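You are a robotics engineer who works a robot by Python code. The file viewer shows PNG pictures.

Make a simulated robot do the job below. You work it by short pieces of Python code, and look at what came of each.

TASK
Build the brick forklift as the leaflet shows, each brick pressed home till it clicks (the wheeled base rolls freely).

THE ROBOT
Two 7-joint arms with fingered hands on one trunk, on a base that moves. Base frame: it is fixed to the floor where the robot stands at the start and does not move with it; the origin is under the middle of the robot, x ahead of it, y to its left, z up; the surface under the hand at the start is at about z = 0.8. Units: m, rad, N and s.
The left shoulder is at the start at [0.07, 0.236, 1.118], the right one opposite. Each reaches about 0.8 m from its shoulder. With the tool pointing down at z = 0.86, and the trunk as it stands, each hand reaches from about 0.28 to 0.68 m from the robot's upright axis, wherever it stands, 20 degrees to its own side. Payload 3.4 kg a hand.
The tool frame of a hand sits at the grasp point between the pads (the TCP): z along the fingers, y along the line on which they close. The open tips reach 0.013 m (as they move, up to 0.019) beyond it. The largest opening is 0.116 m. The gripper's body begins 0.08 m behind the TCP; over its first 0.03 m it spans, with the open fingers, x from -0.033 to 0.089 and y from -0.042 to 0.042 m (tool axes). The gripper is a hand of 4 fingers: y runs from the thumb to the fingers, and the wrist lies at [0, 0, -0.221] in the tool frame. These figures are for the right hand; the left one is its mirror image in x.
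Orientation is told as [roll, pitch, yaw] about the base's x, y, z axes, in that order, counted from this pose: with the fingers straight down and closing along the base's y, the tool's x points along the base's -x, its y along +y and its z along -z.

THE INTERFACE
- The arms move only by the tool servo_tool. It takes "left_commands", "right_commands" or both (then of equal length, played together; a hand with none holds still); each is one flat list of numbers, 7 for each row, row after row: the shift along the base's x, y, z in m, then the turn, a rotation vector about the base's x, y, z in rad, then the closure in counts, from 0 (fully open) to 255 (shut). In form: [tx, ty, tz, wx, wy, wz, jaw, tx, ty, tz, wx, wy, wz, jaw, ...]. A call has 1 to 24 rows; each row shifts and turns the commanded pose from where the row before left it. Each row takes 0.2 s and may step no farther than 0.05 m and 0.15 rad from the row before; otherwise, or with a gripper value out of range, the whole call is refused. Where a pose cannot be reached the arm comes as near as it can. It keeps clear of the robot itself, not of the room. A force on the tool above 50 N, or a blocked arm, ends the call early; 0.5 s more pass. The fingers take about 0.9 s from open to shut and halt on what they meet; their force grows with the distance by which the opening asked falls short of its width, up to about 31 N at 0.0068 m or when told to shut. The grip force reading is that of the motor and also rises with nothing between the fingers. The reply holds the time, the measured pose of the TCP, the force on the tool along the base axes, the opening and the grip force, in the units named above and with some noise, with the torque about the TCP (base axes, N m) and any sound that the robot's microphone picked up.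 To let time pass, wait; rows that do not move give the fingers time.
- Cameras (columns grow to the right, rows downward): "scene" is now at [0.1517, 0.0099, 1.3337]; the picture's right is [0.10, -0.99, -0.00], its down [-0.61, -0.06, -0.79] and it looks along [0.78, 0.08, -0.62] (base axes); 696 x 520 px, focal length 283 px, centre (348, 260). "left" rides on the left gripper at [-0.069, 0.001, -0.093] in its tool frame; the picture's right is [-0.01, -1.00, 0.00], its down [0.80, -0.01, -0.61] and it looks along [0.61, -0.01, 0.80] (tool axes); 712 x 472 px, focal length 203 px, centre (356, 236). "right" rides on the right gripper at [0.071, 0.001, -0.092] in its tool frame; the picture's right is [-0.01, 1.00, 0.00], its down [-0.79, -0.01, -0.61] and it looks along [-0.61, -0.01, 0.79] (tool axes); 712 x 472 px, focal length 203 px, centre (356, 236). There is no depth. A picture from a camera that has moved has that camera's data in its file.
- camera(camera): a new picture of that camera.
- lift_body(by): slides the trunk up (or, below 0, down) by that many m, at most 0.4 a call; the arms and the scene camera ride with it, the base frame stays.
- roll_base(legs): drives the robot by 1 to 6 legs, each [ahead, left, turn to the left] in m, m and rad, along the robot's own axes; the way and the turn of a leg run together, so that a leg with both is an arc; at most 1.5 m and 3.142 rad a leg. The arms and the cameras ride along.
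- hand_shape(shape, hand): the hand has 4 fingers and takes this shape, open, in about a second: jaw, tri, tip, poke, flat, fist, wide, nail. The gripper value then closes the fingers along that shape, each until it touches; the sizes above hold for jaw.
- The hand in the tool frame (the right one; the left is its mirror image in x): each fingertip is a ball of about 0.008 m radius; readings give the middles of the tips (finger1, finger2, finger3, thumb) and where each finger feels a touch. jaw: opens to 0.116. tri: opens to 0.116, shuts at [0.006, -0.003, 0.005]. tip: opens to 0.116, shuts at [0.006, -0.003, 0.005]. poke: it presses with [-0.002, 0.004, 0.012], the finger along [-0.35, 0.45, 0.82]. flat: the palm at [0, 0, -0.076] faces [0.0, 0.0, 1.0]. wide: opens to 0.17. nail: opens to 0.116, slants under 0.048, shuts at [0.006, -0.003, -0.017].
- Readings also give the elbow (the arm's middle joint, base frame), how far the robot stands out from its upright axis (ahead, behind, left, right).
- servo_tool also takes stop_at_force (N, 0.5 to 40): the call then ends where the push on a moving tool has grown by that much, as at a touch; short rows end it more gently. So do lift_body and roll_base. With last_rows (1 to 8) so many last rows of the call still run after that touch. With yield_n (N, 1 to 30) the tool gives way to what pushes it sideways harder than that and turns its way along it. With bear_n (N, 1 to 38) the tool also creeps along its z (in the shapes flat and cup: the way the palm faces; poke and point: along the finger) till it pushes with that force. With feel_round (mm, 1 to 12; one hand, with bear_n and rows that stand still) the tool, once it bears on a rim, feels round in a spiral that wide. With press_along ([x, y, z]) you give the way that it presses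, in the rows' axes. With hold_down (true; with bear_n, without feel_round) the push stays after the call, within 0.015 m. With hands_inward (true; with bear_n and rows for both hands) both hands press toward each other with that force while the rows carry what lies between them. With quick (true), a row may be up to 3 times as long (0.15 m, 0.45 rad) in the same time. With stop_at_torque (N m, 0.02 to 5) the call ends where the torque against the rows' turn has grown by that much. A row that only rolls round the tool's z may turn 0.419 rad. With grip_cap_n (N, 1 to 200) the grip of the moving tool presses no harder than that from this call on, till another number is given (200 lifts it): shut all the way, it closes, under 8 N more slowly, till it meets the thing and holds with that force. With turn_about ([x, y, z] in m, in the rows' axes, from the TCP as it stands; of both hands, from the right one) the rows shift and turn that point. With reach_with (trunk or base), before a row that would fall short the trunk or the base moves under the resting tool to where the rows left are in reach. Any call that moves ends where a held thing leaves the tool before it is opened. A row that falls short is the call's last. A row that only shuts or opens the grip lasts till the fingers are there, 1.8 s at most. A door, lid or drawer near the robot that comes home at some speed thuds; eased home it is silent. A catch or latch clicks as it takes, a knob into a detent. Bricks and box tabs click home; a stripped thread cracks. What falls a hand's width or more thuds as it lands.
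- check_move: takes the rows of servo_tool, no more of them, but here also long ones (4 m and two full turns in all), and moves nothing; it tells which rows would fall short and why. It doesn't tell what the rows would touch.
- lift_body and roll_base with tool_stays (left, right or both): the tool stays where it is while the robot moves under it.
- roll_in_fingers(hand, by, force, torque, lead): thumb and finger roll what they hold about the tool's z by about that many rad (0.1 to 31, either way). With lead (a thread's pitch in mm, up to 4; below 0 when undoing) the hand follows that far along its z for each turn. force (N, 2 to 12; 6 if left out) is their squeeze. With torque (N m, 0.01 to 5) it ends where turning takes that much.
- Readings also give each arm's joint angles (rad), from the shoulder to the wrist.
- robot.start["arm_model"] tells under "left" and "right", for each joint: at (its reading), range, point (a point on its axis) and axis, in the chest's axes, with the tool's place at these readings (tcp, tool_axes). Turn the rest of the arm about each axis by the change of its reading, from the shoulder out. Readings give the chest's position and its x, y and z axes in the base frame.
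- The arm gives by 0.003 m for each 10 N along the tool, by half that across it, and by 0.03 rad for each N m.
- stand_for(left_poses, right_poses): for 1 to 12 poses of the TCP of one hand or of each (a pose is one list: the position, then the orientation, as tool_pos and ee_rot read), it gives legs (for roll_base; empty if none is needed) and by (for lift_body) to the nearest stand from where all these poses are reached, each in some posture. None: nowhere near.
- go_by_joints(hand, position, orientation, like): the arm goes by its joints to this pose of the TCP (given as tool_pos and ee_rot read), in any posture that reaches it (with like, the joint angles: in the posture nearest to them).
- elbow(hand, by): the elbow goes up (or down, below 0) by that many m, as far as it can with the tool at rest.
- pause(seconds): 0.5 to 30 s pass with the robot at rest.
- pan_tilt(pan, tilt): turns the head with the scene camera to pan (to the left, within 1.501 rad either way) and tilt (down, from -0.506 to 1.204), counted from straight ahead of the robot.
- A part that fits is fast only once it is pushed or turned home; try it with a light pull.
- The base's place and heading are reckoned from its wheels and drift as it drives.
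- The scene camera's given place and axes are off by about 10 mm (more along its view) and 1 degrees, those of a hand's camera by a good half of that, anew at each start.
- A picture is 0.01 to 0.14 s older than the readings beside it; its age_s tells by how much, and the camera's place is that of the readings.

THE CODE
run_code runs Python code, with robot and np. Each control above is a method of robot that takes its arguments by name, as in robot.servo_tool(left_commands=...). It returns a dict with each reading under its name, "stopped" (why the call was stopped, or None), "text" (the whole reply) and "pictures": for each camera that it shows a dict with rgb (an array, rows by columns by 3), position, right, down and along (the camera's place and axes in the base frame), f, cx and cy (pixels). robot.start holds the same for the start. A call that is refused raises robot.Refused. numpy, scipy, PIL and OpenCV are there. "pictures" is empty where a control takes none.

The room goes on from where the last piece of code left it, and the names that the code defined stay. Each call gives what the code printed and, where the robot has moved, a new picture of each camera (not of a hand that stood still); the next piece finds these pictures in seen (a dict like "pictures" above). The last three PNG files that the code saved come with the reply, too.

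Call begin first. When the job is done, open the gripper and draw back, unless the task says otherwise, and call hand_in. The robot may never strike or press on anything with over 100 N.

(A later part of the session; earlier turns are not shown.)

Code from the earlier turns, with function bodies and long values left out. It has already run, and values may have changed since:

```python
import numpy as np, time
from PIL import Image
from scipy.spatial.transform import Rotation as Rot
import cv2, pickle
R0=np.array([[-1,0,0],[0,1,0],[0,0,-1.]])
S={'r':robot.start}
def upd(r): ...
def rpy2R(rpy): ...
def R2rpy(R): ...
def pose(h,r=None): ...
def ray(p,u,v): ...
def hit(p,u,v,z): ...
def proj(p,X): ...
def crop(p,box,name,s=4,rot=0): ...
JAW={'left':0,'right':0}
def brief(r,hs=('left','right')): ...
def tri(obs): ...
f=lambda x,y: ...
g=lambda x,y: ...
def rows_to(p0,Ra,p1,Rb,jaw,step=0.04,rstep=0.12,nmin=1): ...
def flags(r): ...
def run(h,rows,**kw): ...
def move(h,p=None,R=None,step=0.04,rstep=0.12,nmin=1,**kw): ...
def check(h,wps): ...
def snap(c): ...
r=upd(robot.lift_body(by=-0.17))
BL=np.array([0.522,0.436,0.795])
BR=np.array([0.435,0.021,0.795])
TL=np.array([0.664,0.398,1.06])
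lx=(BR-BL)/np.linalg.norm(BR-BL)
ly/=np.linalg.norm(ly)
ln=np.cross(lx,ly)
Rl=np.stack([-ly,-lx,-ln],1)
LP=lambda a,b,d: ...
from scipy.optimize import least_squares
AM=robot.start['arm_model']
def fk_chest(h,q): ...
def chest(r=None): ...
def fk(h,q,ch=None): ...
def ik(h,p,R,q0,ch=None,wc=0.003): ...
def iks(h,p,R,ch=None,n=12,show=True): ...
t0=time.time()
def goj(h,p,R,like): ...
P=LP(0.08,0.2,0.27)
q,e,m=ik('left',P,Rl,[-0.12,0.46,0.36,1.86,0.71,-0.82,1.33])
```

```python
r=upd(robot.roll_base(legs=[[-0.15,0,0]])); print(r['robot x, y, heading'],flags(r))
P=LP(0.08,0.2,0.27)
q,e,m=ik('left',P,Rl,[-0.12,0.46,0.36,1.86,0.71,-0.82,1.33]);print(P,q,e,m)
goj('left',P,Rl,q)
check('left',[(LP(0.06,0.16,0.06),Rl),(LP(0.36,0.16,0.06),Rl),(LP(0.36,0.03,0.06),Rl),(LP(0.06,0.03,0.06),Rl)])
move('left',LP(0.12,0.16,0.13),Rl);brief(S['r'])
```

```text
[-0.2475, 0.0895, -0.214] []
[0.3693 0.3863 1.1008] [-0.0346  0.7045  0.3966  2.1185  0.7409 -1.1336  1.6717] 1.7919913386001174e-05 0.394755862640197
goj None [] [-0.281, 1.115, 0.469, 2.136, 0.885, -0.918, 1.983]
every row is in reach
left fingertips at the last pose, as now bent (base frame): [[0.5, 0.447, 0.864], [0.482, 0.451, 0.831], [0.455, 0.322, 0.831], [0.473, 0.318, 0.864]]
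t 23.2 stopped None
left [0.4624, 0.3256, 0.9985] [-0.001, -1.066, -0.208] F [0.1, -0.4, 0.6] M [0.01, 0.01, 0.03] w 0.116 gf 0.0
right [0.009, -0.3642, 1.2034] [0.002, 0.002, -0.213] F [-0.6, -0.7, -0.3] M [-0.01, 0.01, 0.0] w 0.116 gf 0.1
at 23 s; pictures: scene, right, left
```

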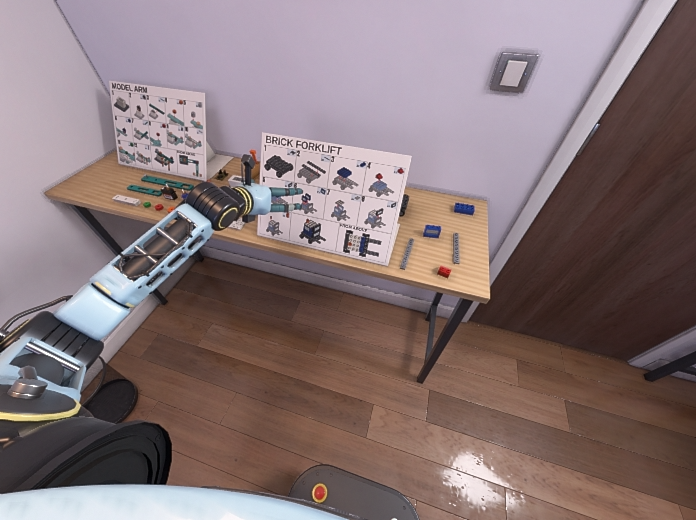

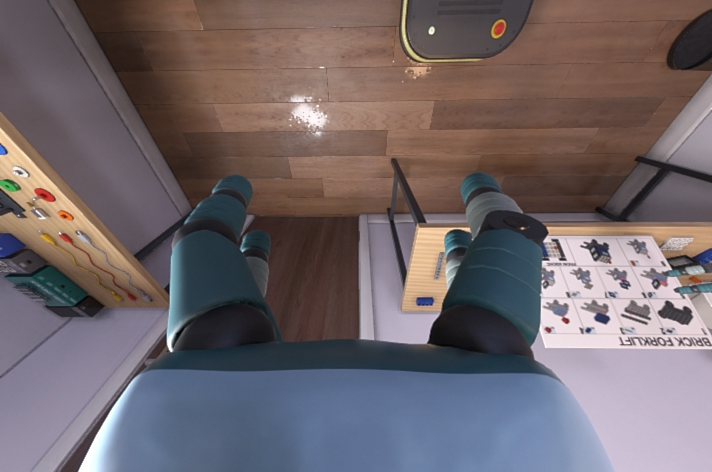

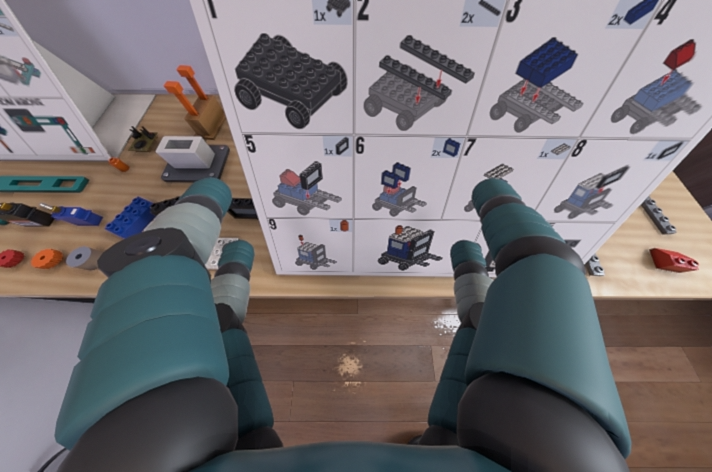

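```python
def rect(p,O,ex,ey,a0,a1,b0,b1,res):
    # image with ex to right, ey up
    a=np.arange(a0,a1,res);b=np.arange(b1,b0,-res)
    A,B=np.meshgrid(a,b);X=O+A[...,None]*ex+B[...,None]*ey
    uv=proj(p,X).astype(np.float32)
    return cv2.remap(p['rgb'],uv[...,0],uv[...,1],cv2.INTER_CUBIC)
LF={}
for b in (0.215,0.13):
    for a in ((0.06,0.16,0.26,0.36) if b>0.2 else (0.36,0.26,0.16,0.06)):
        r=move('left',LP(a,b-0.055,0.055),Rl)
        LF[a,b]=snap('left')
for a in (0.06,0.19,0.34):
    r=move('left',LP(a,0.035,0.055),Rl);LF[a,0.05]=snap('left')
move('left',LP(0.25,0.1,0.15),Rl)
def pan(k,w=0.06,res=0.00016): return rect(LF[k],BL,lx,ly,k[0]-w,k[0]+w,k[1]-0.055,k[1]+0.055,res)
Image.fromarray(np.vstack([np.hstack([pan((0.06,0.215)),pan((0.16,0.215))]),np.hstack([pan((0.26,0.215)),pan((0.36,0.215))])])).save('a.png')
Image.fromarray(np.vstack([np.hstack([pan((0.06,0.13)),pan((0.16,0.13))]),np.hstack([pan((0.26,0.13)),pan((0.36,0.13))])])).save('b.png')
Image.fromarray(np.hstack([pan((0.06,0.05),0.05,0.0002),pan((0.19,0.05),0.06,0.0002),pan((0.34,0.05),0.07,0.0002)])).save('c.png')
```

```text
at 40 s; pictures: scene, left, a.png, b.png, c.png
```

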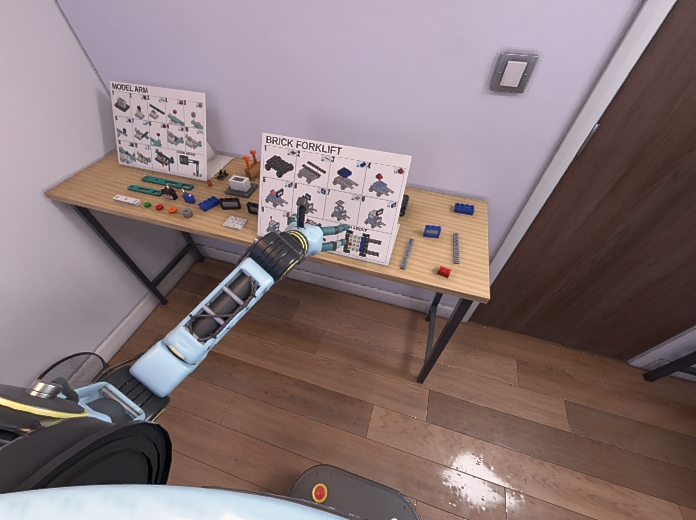

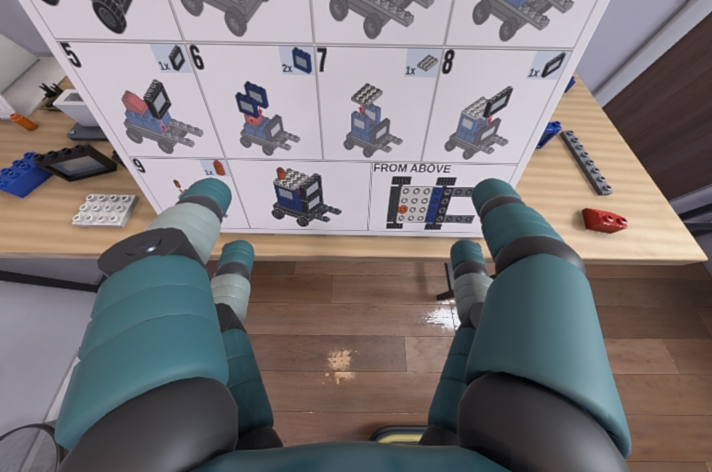

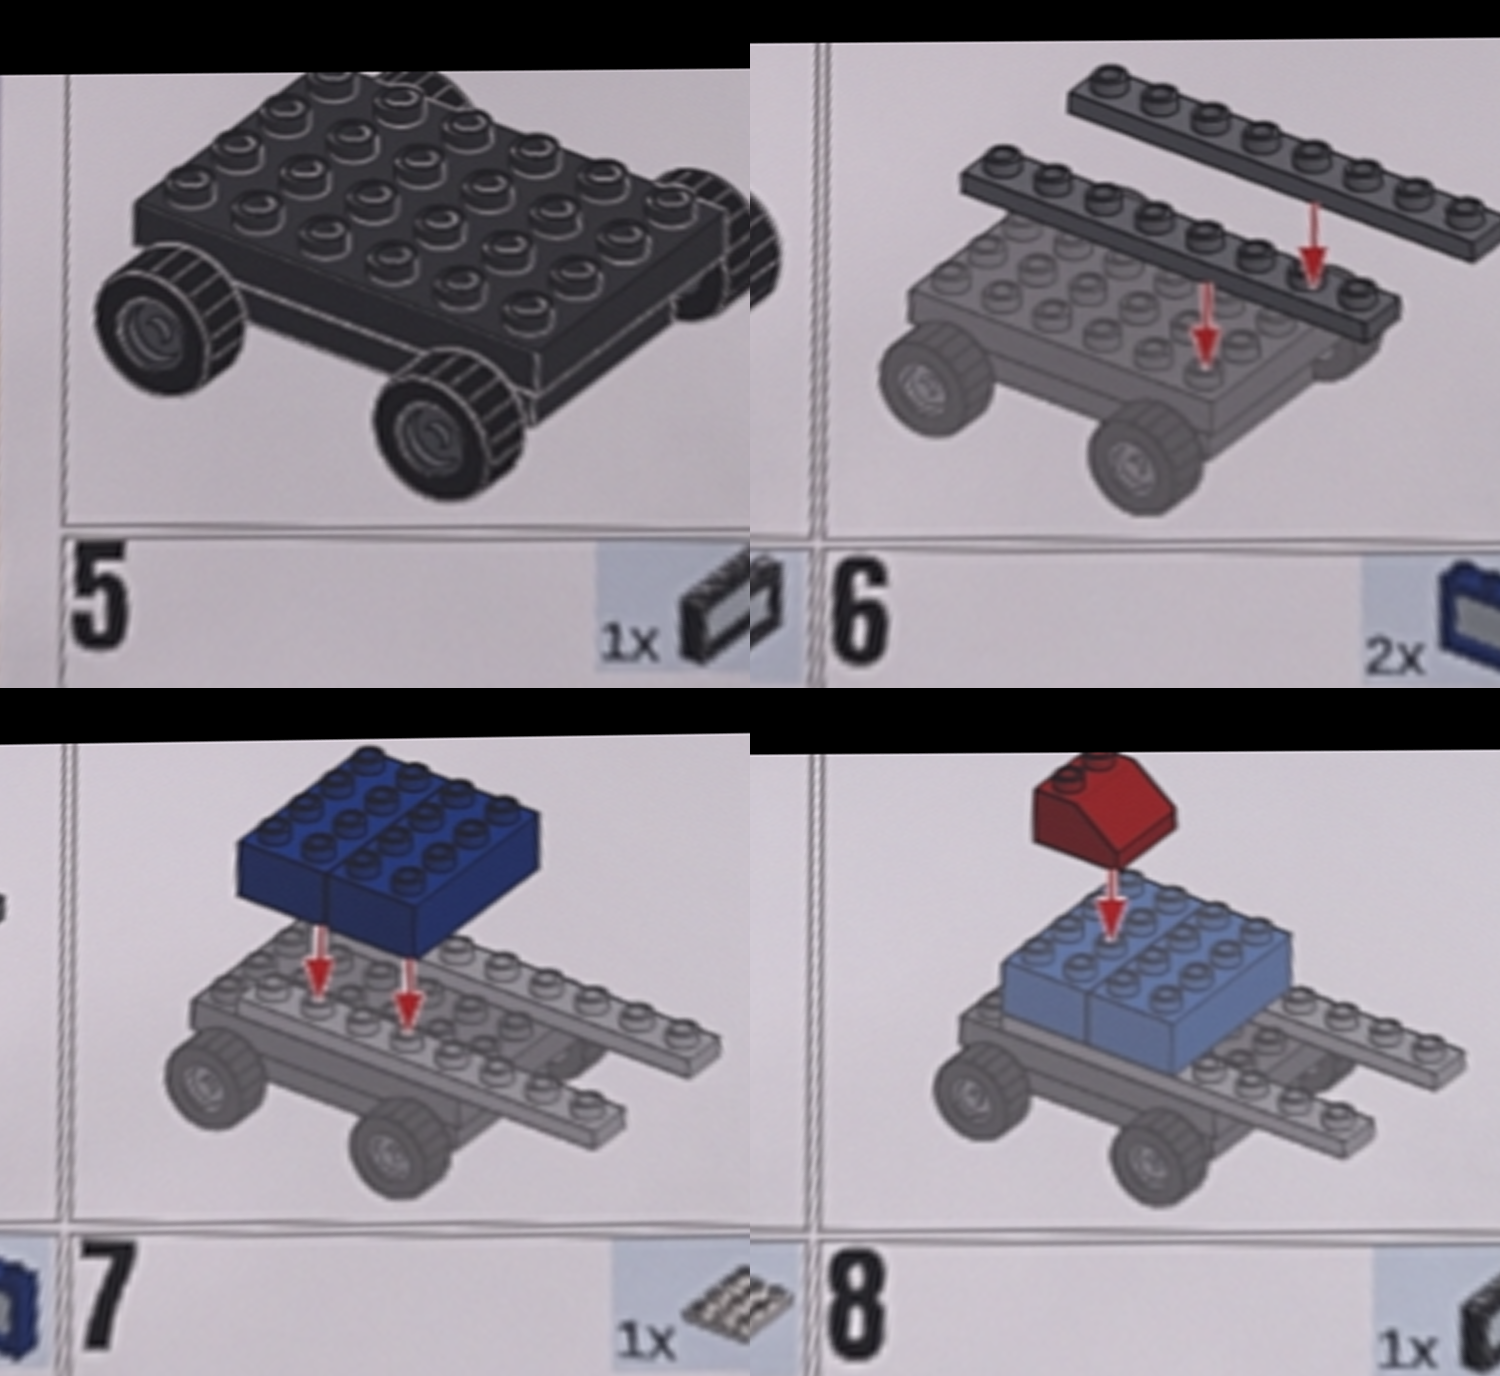

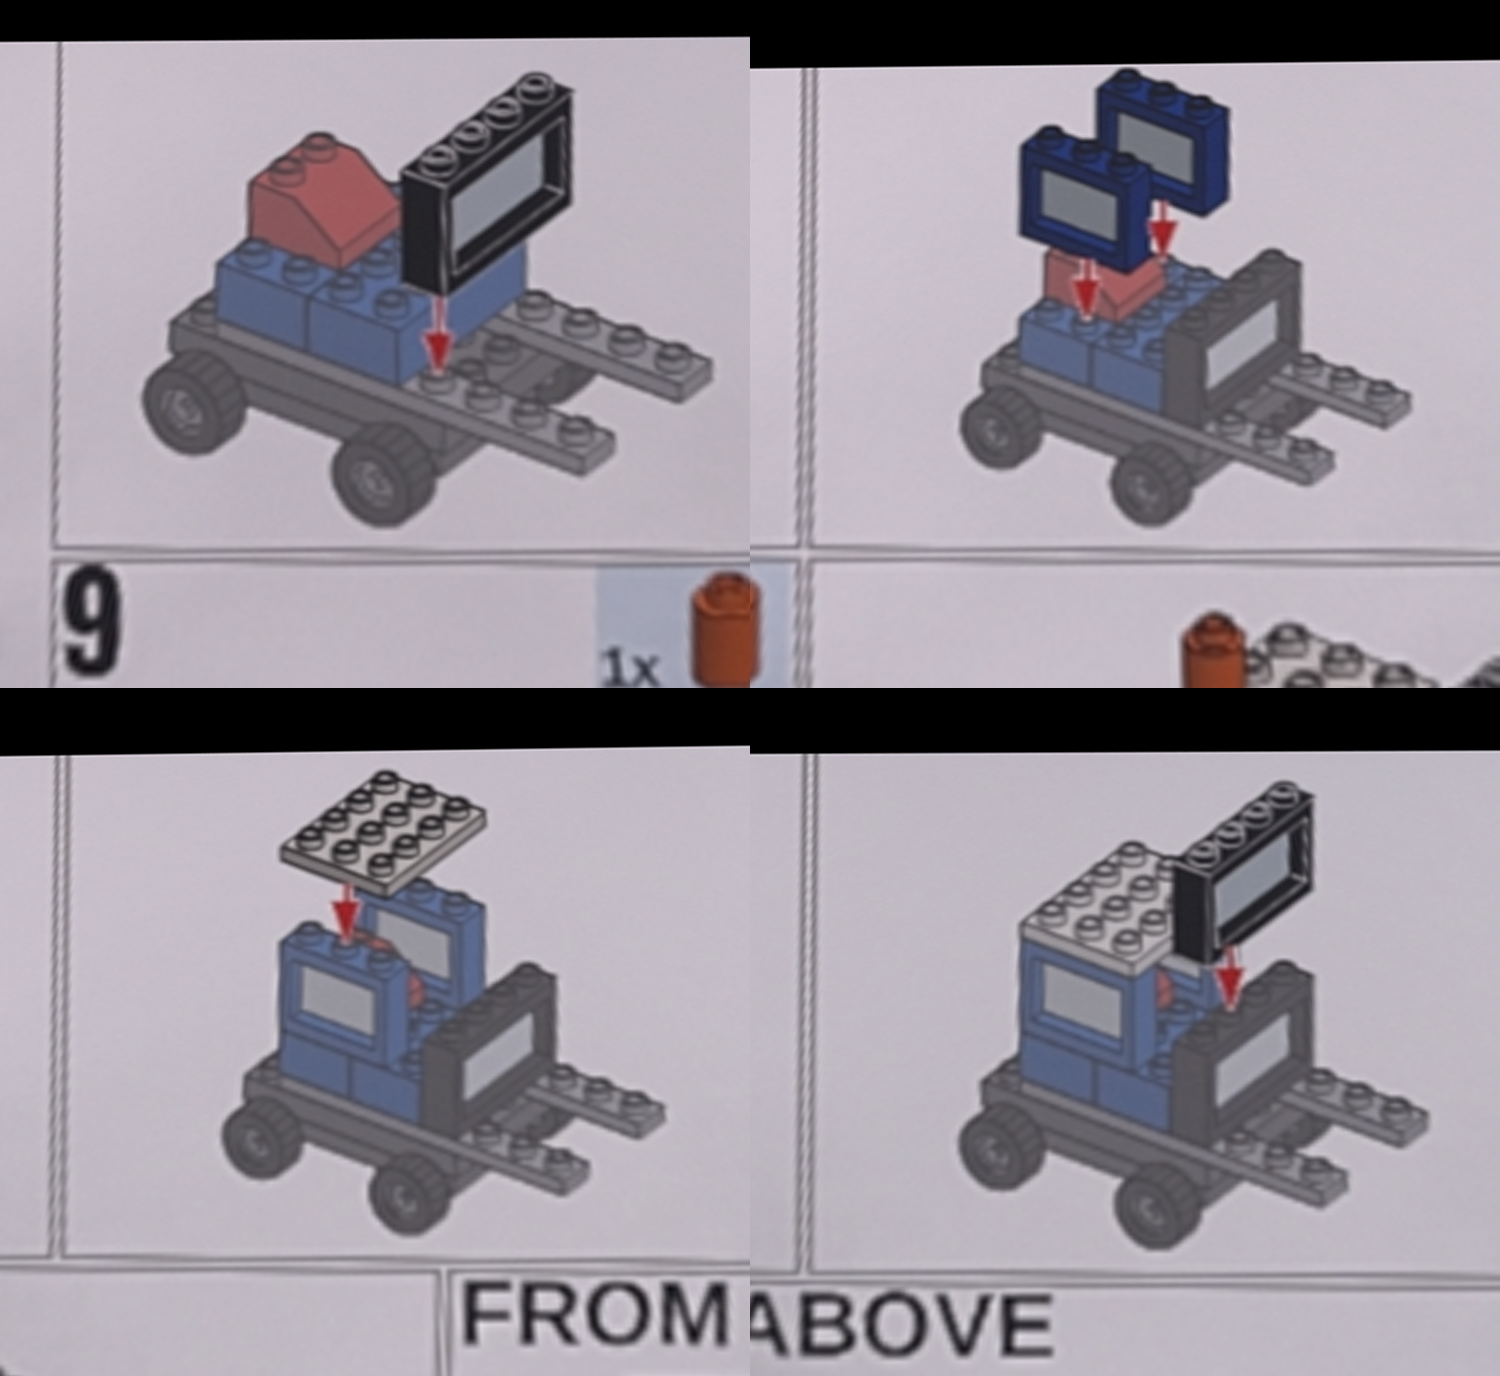

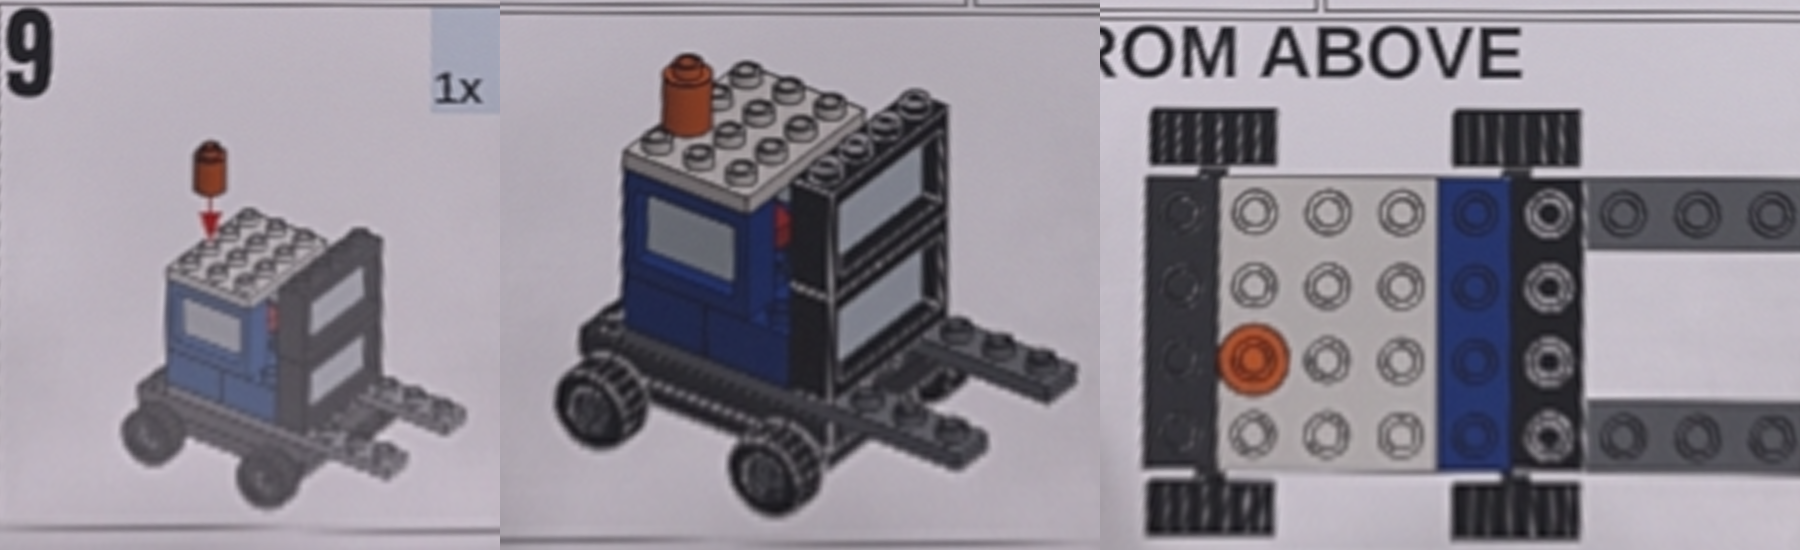

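```python
pickle.dump(LF,open('LF.pkl','wb'))
TH=-0.207
def Rz(a): return Rot.from_euler('z',a).as_matrix()
TT=Rz(TH)
def W(u,v,z): return TT@np.array([u,v,z],float)
def T(X): return np.asarray(X)@TT
def RB(x,y,z):
    bx,by,bh=S['r']['robot x, y, heading'];return np.array([bx,by,0])+Rz(bh)@np.array([x,y,z])
def Rdown(yaw,lean=0,leandir=0):
    # yaw relative to table; lean: tool tip leans toward table direction leandir
    ax=Rz(leandir)@np.array([0,-1,0.])
    return TT@Rot.from_rotvec(ax*lean).as_matrix()@Rz(yaw)@R0
move('left',LP(0.1,0.2,0.25),Rl)
cz=S['r']['chest position'][2];print(cz)
for h,P,R in [('left',RB(0.2,0.42,cz-0.5),Rdown(0)),('left',RB(0.25,0.42,cz-0.4),Rdown(0)),('left',RB(0.45,0.2,cz-0.4),Rdown(0)),('left',RB(0.45,0.2,cz-0.4),Rdown(np.pi)),('right',RB(0.45,-0.15,cz-0.4),Rdown(0)),('right',RB(0.45,-0.15,cz-0.25),Rdown(0)),('right',RB(0.55,-0.15,cz-0.45),Rdown(0))]:
    print(h,P);iks(h,P,R)
```

```text
1.2235
left [0.0371 0.4574 0.7235]
[ 0.09  1.61 -1.22  2.01  0.88 -0.58  2.37] margin 0.50 elbow [-0.062  0.574  1.208]
[ 0.04  1.61 -1.17  2.01 -2.26  0.58 -0.77] margin 0.50 elbow [-0.062  0.574  1.209]
[-0.71  0.27  0.46  2.01  0.5  -1.44  1.3 ] margin 0.44 elbow [-0.259  0.424  1.009]
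[-0.89  0.68  0.31  2.01 -2.43  1.21 -1.51] margin 0.26 elbow [-0.234  0.513  1.072]
[ 2.74  1.52  2.39  2.01  0.87 -0.56  2.4 ] margin 0.17 elbow [-0.056  0.573  1.211]
[ 1.34 -0.12  2.44  2.01 -0.85 -0.94 -0.67] margin 0.12 elbow [0.121 0.239 1.14 ]
[1.45 0.02 2.54 2.01 2.26 0.81 2.34] margin 0.02 elbow [0.136 0.273 1.167]
left [0.086  0.4468 0.8235]
[-0.84  0.79  0.5   2.2  -2.25  1.5  -1.41] margin 0.31 elbow [-0.204  0.533  1.083]
[-0.75  0.67  0.49  2.2   0.81 -1.6   1.64] margin 0.31 elbow [-0.212  0.51   1.055]
[ 0.15  1.85 -1.01  2.2  -1.89  0.73 -0.96] margin 0.31 elbow [-0.067  0.57   1.278]
[-0.53  0.34  0.55  2.2   0.55 -1.82  1.37] margin 0.19 elbow [-0.214  0.434  0.993]
[ 1.84 -0.06  2.44  2.2  -1.25 -0.73 -0.58] margin 0.13 elbow [0.133 0.254 1.276]
[1.92 0.04 2.49 2.2  1.86 0.63 2.5 ] margin 0.08 elbow [0.133 0.279 1.295]
[ 2.7   1.06  2.55  2.2   1.31 -0.45  2.33] margin 0.01 elbow [-0.008  0.534  1.321]
left [0.2347 0.1894 0.8235]
[ 1.19  0.81 -1.65  1.7  -1.89  1.27 -0.61] margin 0.74 elbow [0.096 0.442 1.145]
[ 0.59  0.66 -0.86  1.7   0.86 -1.64  2.32] margin 0.37 elbow [0.041 0.425 1.043]
[ 0.39  0.46 -0.54  1.7   0.59 -1.8   2.14] margin 0.21 elbow [0.008 0.388 1.   ]
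left [0.2347 0.1894 0.8235]
[ 1.05  0.81 -1.46  1.7   1.17 -1.35 -0.65] margin 0.66 elbow [0.086 0.444 1.122]
[ 1.08  0.81 -1.5   1.7  -1.95  1.33  2.5 ] margin 0.50 elbow [0.088 0.444 1.127]
[ 0.33  0.35 -0.43  1.7   0.47 -1.85 -1.1 ] margin 0.16 elbow [-0.006  0.367  0.986]
[ 0.23 -0.31  0.13  1.7   2.8   1.89  1.41] margin 0.07 elbow [-0.061  0.212  0.976]
right [ 0.1604 -0.1526  0.8235]
[ 1.12  0.69 -1.55  1.67  1.19 -1.34 -0.56] margin 0.67 elbow [-0.062 -0.346  1.125]
[ 1.1   0.69 -1.53  1.67 -1.96  1.35  2.58] margin 0.42 elbow [-0.064 -0.345  1.121]
[ 0.34  0.21 -0.44  1.67  0.34 -1.88 -1.1 ] margin 0.12 elbow [-0.129 -0.221  0.977]
[ 0.22 -0.32  0.    1.67  2.82  1.89  1.53] margin 0.05 elbow [-0.13  -0.088  0.976]
right [ 0.1604 -0.1526  0.9735]
[ 1.6   0.77 -1.69  1.86  1.56 -1.47 -0.49] margin 0.54 elbow [-0.056 -0.365  1.226]
[ 1.66  0.76 -1.76  1.86 -1.55  1.43  2.65] margin 0.35 elbow [-0.055 -0.364  1.237]
right [ 0.2581 -0.1739  0.7735]
[ 1.14  0.34 -1.6   0.94 -1.81  1.2   2.22] margin 0.74 elbow [-0.008 -0.268  1.111]
[ 1.04  0.33 -1.4   0.94  1.17 -1.28 -0.95] margin 0.73 elbow [-0.016 -0.264  1.093]
[ 0.72  0.13 -0.6   0.94  0.47 -1.53 -1.19] margin 0.48 elbow [-0.042 -0.214  1.034]
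[ 0.65 -0.34  0.33  0.94  2.68  1.53  1.52] margin 0.06 elbow [-0.037 -0.109  1.033]
at 42 s; pictures: scene, left
```

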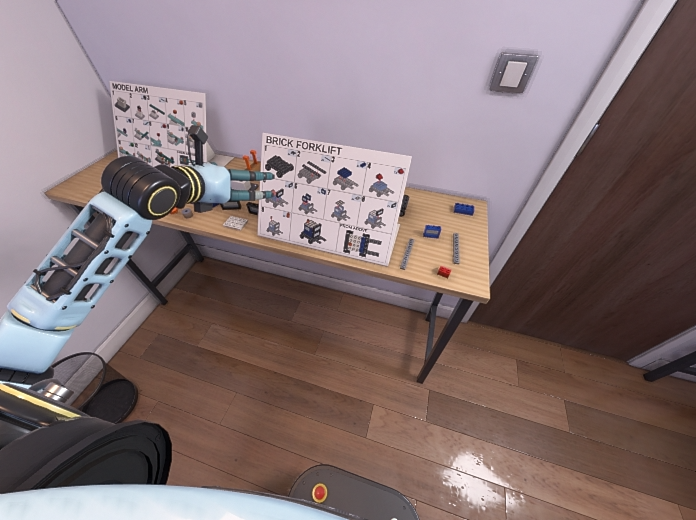

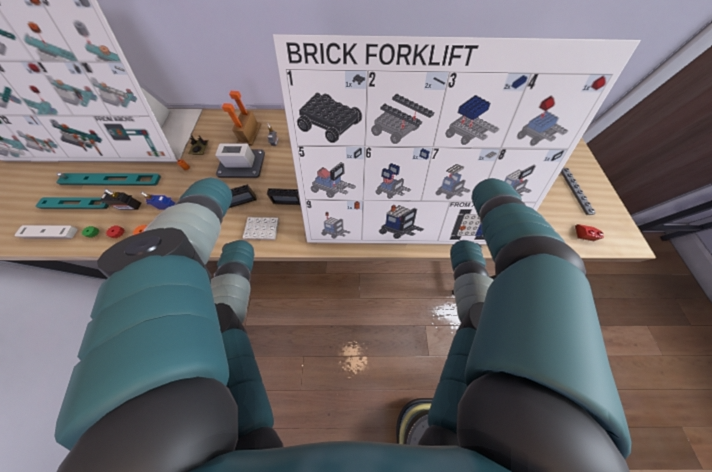

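```python
QR=[1.12,0.69,-1.55,1.67,1.19,-1.34,-0.56];QL=[1.05,0.81,-1.46,1.7,1.17,-1.35,-0.65]
r=upd(robot.roll_base(legs=[[-0.1,0,0]])); print(r['robot x, y, heading'],flags(r))
r=upd(robot.lift_body(by=0.08))
for h,P,R,Q in [('left',RB(0.42,0.25,0.96),Rdown(np.pi),QL),('right',RB(0.42,-0.22,0.96),Rdown(0),QR)]:
    q,e,m=ik(h,P,R,Q);print(q,e,m)
    try: goj(h,P,R,q)
    except robot.Refused as ex: print(h,ex)
print(S['r']['text'])
```

```text
[-0.3478, 0.1125, -0.216] []
[ 1.18    1.0681 -1.503   1.9486  1.2934 -1.387  -0.6668] 9.690875558661762e-06 0.5646740251255729
goj None [] [1.122, 1.08, -1.445, 1.963, 1.272, -1.4, -0.674]
[ 1.1962  1.0104 -1.5349  1.9584  1.278  -1.3882 -0.6037] 9.85210592182313e-06 0.5549102069351914
goj None [] [1.152, 1.021, -1.485, 1.979, 1.257, -1.405, -0.599]
t: 52.4
left_tool_pos: [0.116, 0.2687, 0.9595]
left_ee_rot: [0.006, -0.002, 2.933]
left_wrist_force: [-0.7, -0.3, 0.3]
left_moment: [0.01, 0.03, 0.0]
left_gripper_width: 0.116
left_finger_force: 0.0
left_shape: jaw
left_fingertips: [[-0.0195, 0.0658, 0.0044], [0.0187, 0.0655, 0.0048], [0.0182, -0.0662, 0.0052], [-0.0189, -0.0657, 0.0053]]
left_joint angles: [1.121, 1.079, -1.447, 1.963, 1.271, -1.398, -0.67]
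left_elbow: [-0.0445, 0.5204, 1.2424]
right_tool_pos: [0.015, -0.1919, 0.9597]
right_ee_rot: [0.0, -0.004, -0.21]
right_wrist_force: [0.1, 0.6, -0.8]
right_moment: [0.0, 0.03, -0.01]
right_gripper_width: 0.1161
right_finger_force: 0.2
right_shape: jaw
right_fingertips: [[0.019, 0.0662, 0.0049], [-0.0196, 0.0658, 0.0048], [-0.0185, -0.0666, 0.0053], [0.0195, -0.0659, 0.0051]]
right_joint angles: [1.152, 1.021, -1.485, 1.979, 1.257, -1.405, -0.599]
right_elbow: [-0.2233, -0.3757, 1.2383]
trunk travel left (down, up): [-0.81, 0.13]
robot x, y, heading: [-0.3478, 0.1126, -0.216]
stands out: [0.47, 0.263, 0.531, 0.52]
chest position: [-0.3438, 0.1132, 1.3057]
chest axes: [[0.9778, -0.2095, -0.0024], [0.2095, 0.9778, -0.0001], [0.0024, -0.0004, 1.0]]
head pan, tilt: [0.298, 0.848]
at 52 s; pictures: scene, right, left
```

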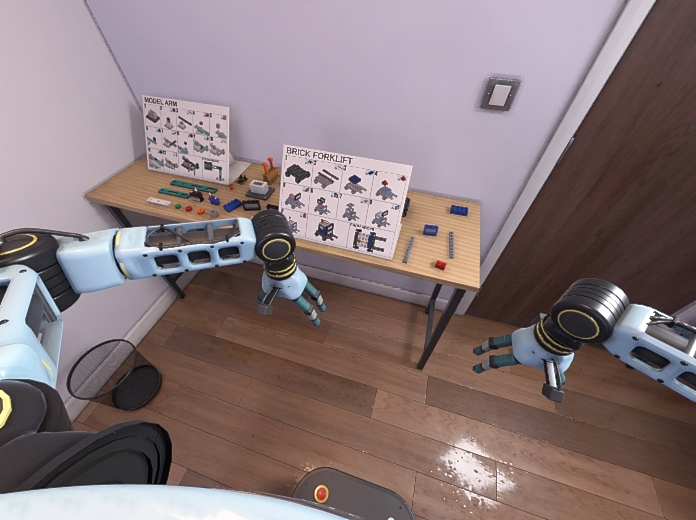

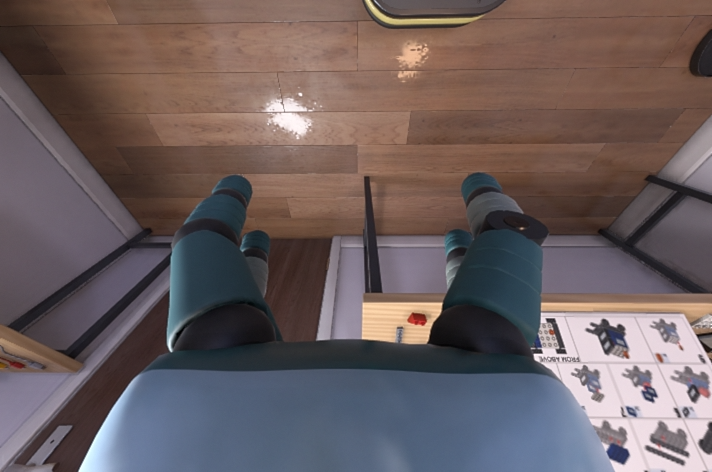

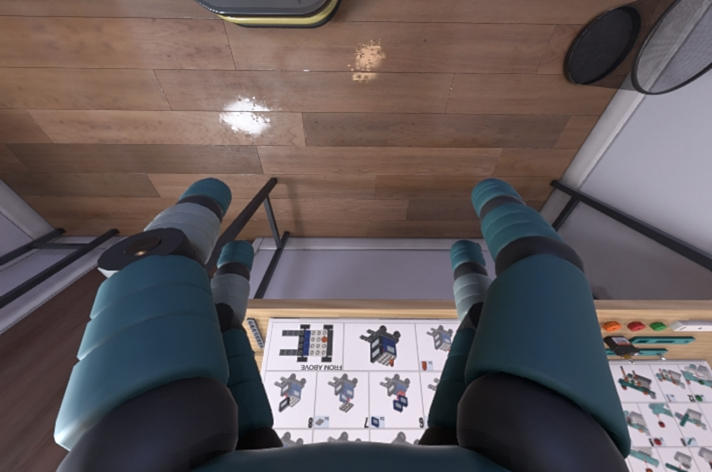

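```python
def grip(h,c,n=1,**kw):
    JAW[h]=c; return run(h,[[0,0,0,0,0,0,c]]*n,**kw)
def shape(h,s):
    r=upd(robot.hand_shape(shape=s,hand=h));JAW[h]=0;return r
robot.pan_tilt(pan=-0.55,tilt=0.9)
ims=[];ims2=[];TAB={}
for s in ('jaw','tri','tip','nail'):
    shape('right',s);TAB[s]=[]
    for c in (60,120,160,190,220,255):
        r=grip('right',c,2);TAB[s].append((c,r['right_gripper_width']))
        print(s,c,r['right_gripper_width'],r['right_finger_force'],r['right_fingertips'])
        if c==220:
            ims.append(snap('right')['rgb']);p=snap('scene');uv=proj(p,pose('right')[0]+[0,0,0.04]).astype(int)
            ims2.append(cv2.resize(p['rgb'][uv[1]-60:uv[1]+60,uv[0]-60:uv[0]+60],None,fx=4,fy=4,interpolation=cv2.INTER_CUBIC))
Image.fromarray(np.vstack([np.hstack(ims[:2]),np.hstack(ims[2:])])).save('a.png')
Image.fromarray(np.hstack(ims2)).save('b.png')
shape('right','jaw')
```

```text
jaw 60 0.0879 0.0 [[0.0188, 0.052, 0.0043], [-0.0183, 0.0526, 0.0051], [-0.0194, -0.0523, 0.0048], [0.0194, -0.0518, 0.0054]]
jaw 120 0.0602 0.0 [[0.0195, 0.0383, 0.0051], [-0.0196, 0.0384, 0.0062], [-0.0185, -0.0383, 0.005], [0.0193, -0.0382, 0.0054]]
jaw 160 0.0433 0.0 [[0.0192, 0.03, 0.0044], [-0.0186, 0.0296, 0.0052], [-0.0188, -0.0302, 0.0046], [0.019, -0.0297, 0.0041]]
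jaw 190 0.0294 0.1 [[0.0195, 0.0217, 0.0047], [-0.0195, 0.0208, 0.0043], [-0.0193, -0.0227, 0.004], [0.0189, -0.0224, 0.0049]]
jaw 220 0.0163 0.0 [[0.0189, 0.0157, 0.0049], [-0.0195, 0.0158, 0.0053], [-0.0183, -0.0167, 0.0054], [0.0193, -0.0166, 0.0048]]
jaw 255 0.0003 31.0 [[0.0192, 0.0055, 0.004], [-0.0198, 0.0045, 0.0039], [-0.0188, -0.0054, 0.0046], [0.019, -0.0044, 0.003]]
tri 60 0.0897 0.1 [[0.019, 0.052, 0.0057], [-0.0188, 0.0524, 0.0048], [-0.0195, -0.0522, 0.0045], [0.0193, -0.052, 0.0047]]
tri 120 0.0601 0.1 [[0.0195, 0.0378, 0.0052], [-0.0192, 0.0385, 0.0037], [-0.0196, -0.0384, 0.0036], [0.0191, -0.0389, 0.0051]]
tri 160 0.0416 0.1 [[0.018, 0.0296, 0.0051], [-0.0197, 0.0293, 0.0062], [-0.0199, -0.0294, 0.0048], [0.0198, -0.0303, 0.005]]
tri 190 0.0288 0.1 [[0.0197, 0.0209, 0.004], [-0.0185, 0.0209, 0.0044], [-0.0197, -0.0202, 0.0039], [0.0189, -0.0222, 0.0042]]
tri 220 0.0161 0.1 [[0.0199, 0.0155, 0.0039], [-0.0186, 0.0155, 0.0051], [-0.0188, -0.0154, 0.0029], [0.0191, -0.014, 0.0041]]
tri 255 0.0 30.8 [[0.0195, 0.0072, 0.0046], [-0.019, 0.0046, 0.0042], [-0.02, -0.005, 0.0027], [0.0191, -0.0023, 0.0046]]
tip 60 0.0894 0.1 [[0.0192, 0.052, 0.0056], [-0.0191, 0.0522, 0.0047], [-0.0194, -0.052, 0.0052], [0.0192, -0.0529, 0.0054]]
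tip 120 0.0616 0.1 [[0.0194, 0.038, 0.0046], [-0.0196, 0.0383, 0.0048], [-0.0199, -0.0391, 0.0046], [0.0194, -0.0394, 0.0049]]
tip 160 0.0422 0.1 [[0.0191, 0.0292, 0.0051], [-0.0188, 0.0287, 0.0037], [-0.0185, -0.0291, 0.005], [0.0195, -0.0292, 0.005]]
tip 190 0.0287 0.0 [[0.0193, 0.022, 0.005], [-0.0192, 0.0215, 0.0046], [-0.0184, -0.0222, 0.005], [0.0195, -0.0228, 0.0053]]
tip 220 0.015 0.0 [[0.019, 0.0129, 0.0041], [-0.0195, 0.0143, 0.0047], [-0.0185, -0.0143, 0.0037], [0.0186, -0.0157, 0.004]]
tip 255 0.0 31.2 [[0.0188, 0.0039, 0.0033], [-0.0189, 0.004, 0.0035], [-0.0188, -0.0049, 0.004], [0.0191, -0.0046, 0.0032]]
nail 60 0.0876 0.1 [[0.0184, 0.0521, 0.0049], [-0.0189, 0.0525, 0.0047], [-0.0192, -0.0518, 0.0048], [0.0193, -0.0531, 0.0049]]
nail 120 0.0618 0.0 [[0.0187, 0.0324, -0.0042], [-0.0191, 0.0333, -0.0039], [-0.0188, -0.0333, -0.0049], [0.0188, -0.0361, -0.0051]]
nail 160 0.0423 0.0 [[0.0179, 0.0258, -0.0151], [-0.0195, 0.0257, -0.0157], [-0.0188, -0.0259, -0.0148], [0.0186, -0.0261, -0.015]]
nail 190 0.0284 0.1 [[0.0185, 0.0222, -0.0171], [-0.0195, 0.0218, -0.0177], [-0.019, -0.0222, -0.0183], [0.0198, -0.0227, -0.0169]]
nail 220 0.0154 0.1 [[0.0187, 0.0145, -0.0165], [-0.0188, 0.0152, -0.0167], [-0.0186, -0.0149, -0.0171], [0.019, -0.0153, -0.0176]]
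nail 255 0.0001 30.7 [[0.019, 0.0043, -0.0187], [-0.0187, 0.0047, -0.019], [-0.0194, -0.0048, -0.0189], [0.0192, -0.0049, -0.0198]]
at 90 s; pictures: scene, a.png, b.png
```

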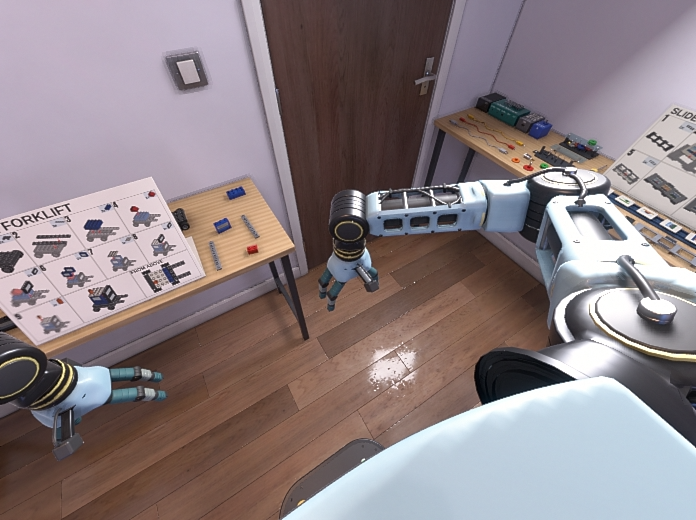

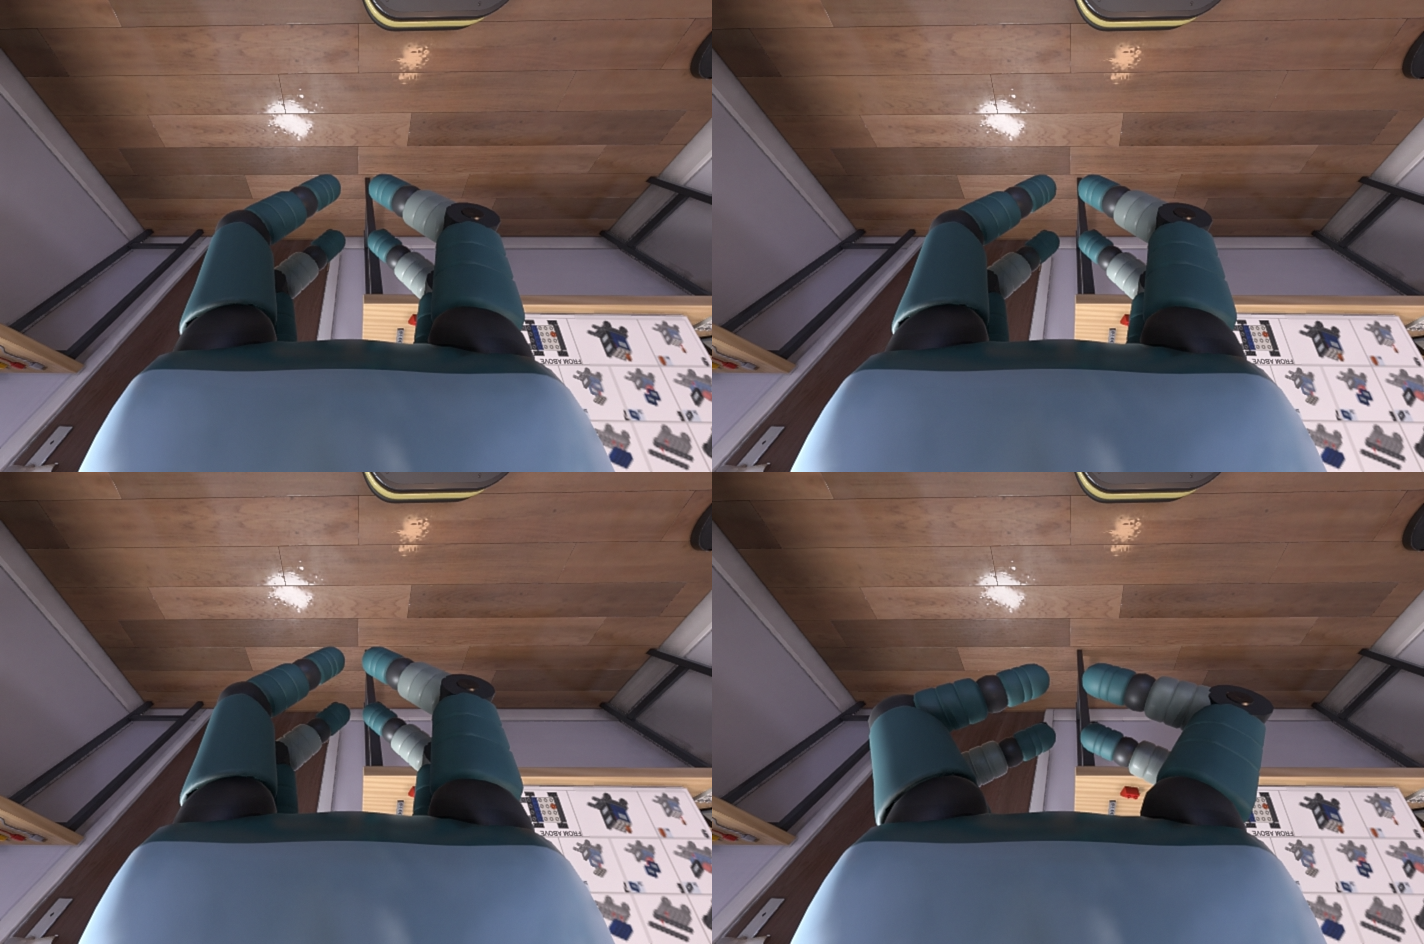

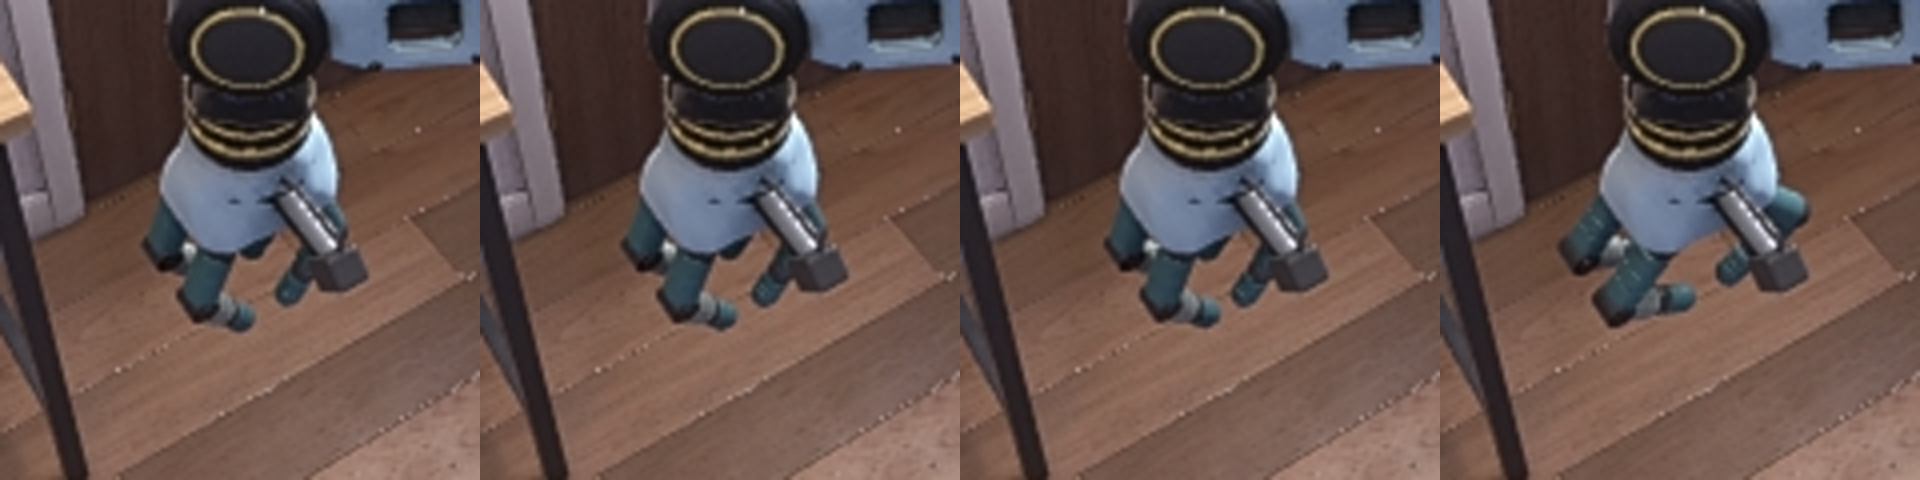

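```python
def base_uv():
    b=S['r']['robot x, y, heading'];t=T([b[0],b[1],0]);return t[0],t[1],b[2]-TH
def Rrob(yaw): return Rz(S['r']['robot x, y, heading'][2]+yaw)@R0
check('left',[(RB(0.3,0.45,0.9),Rrob(np.pi+0.5)),(RB(0.14,0.5,0.82),Rrob(np.pi+1.0))])
move('left',RB(0.3,0.45,0.9),Rrob(np.pi+0.5));r=move('left',RB(0.14,0.5,0.82),Rrob(np.pi+1.0))
print(r['left_joint angles'],r['stands out'],r['left_elbow'],r['chest position'],base_uv())
move('right',RB(0.42,-0.15,1.0),Rdown(0))
```

```text
every row is in reach
left fingertips at the last pose, as now bent (base frame): [[-0.071, 0.509, 0.815], [-0.044, 0.536, 0.815], [-0.137, 0.629, 0.816], [-0.164, 0.603, 0.816]]
[0.705, 1.834, -1.936, 1.953, 1.138, -0.386, -0.211] [0.466, 0.263, 0.571, 0.519] [-0.2071, 0.6025, 1.3304] [-0.3435, 0.1145, 1.2991] (np.float64(-0.3636150940971891), np.float64(0.038694099610823096), -0.009000000000000008)
at 95 s; pictures: scene, right, left
```

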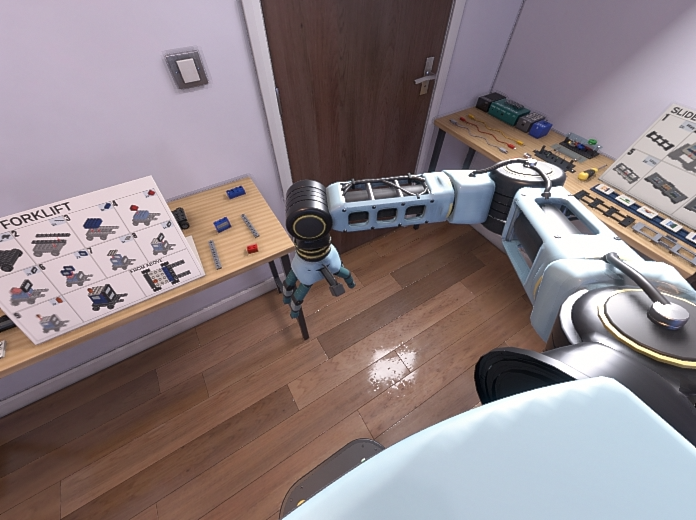

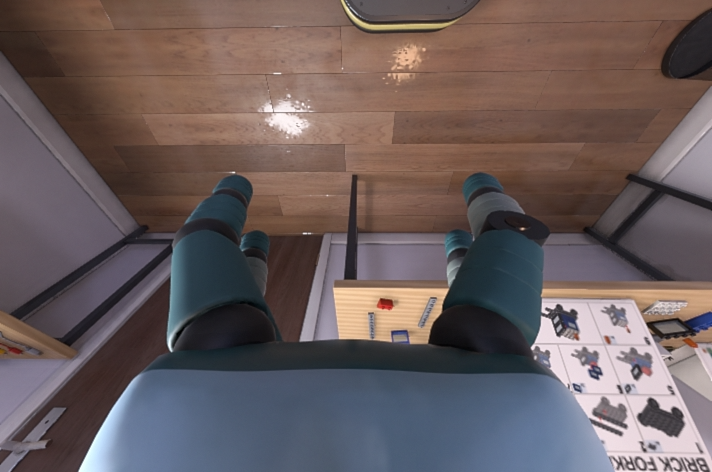

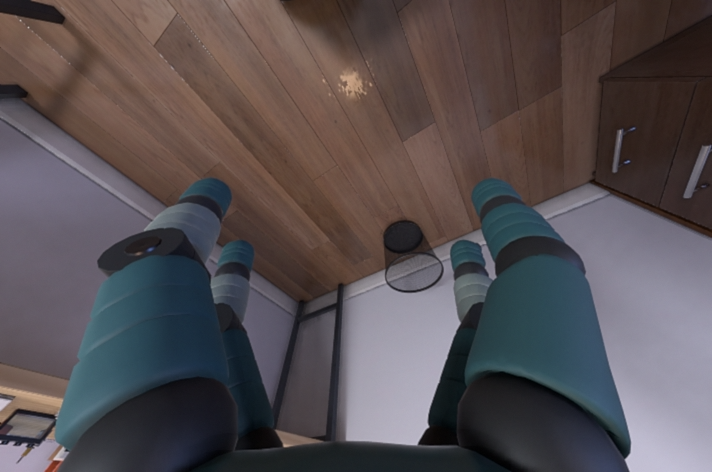

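```python
def drive(u,v,hd=0,**kw):
    bu,bv,bh=base_uv();d=Rz(-bh)@np.array([u-bu,v-bv,0])
    legs=[[float(d[0]),float(d[1]),0.0]]
    if abs(hd-bh)>0.01: legs.append([0,0,float(hd-bh)])
    r=upd(robot.roll_base(legs=legs,**kw));print('drive',np.round(base_uv(),4),r['stopped'],flags(r));return r
drive(0.1,0.11)
upd(robot.pan_tilt(pan=-0.2,tilt=0.95))
print(T(pose('right')[0]))
```

```text
drive [ 0.1062  0.1166 -0.014 ] None []
[ 0.5215 -0.0438  1.0016]
at 100 s; pictures: scene, right, left
```

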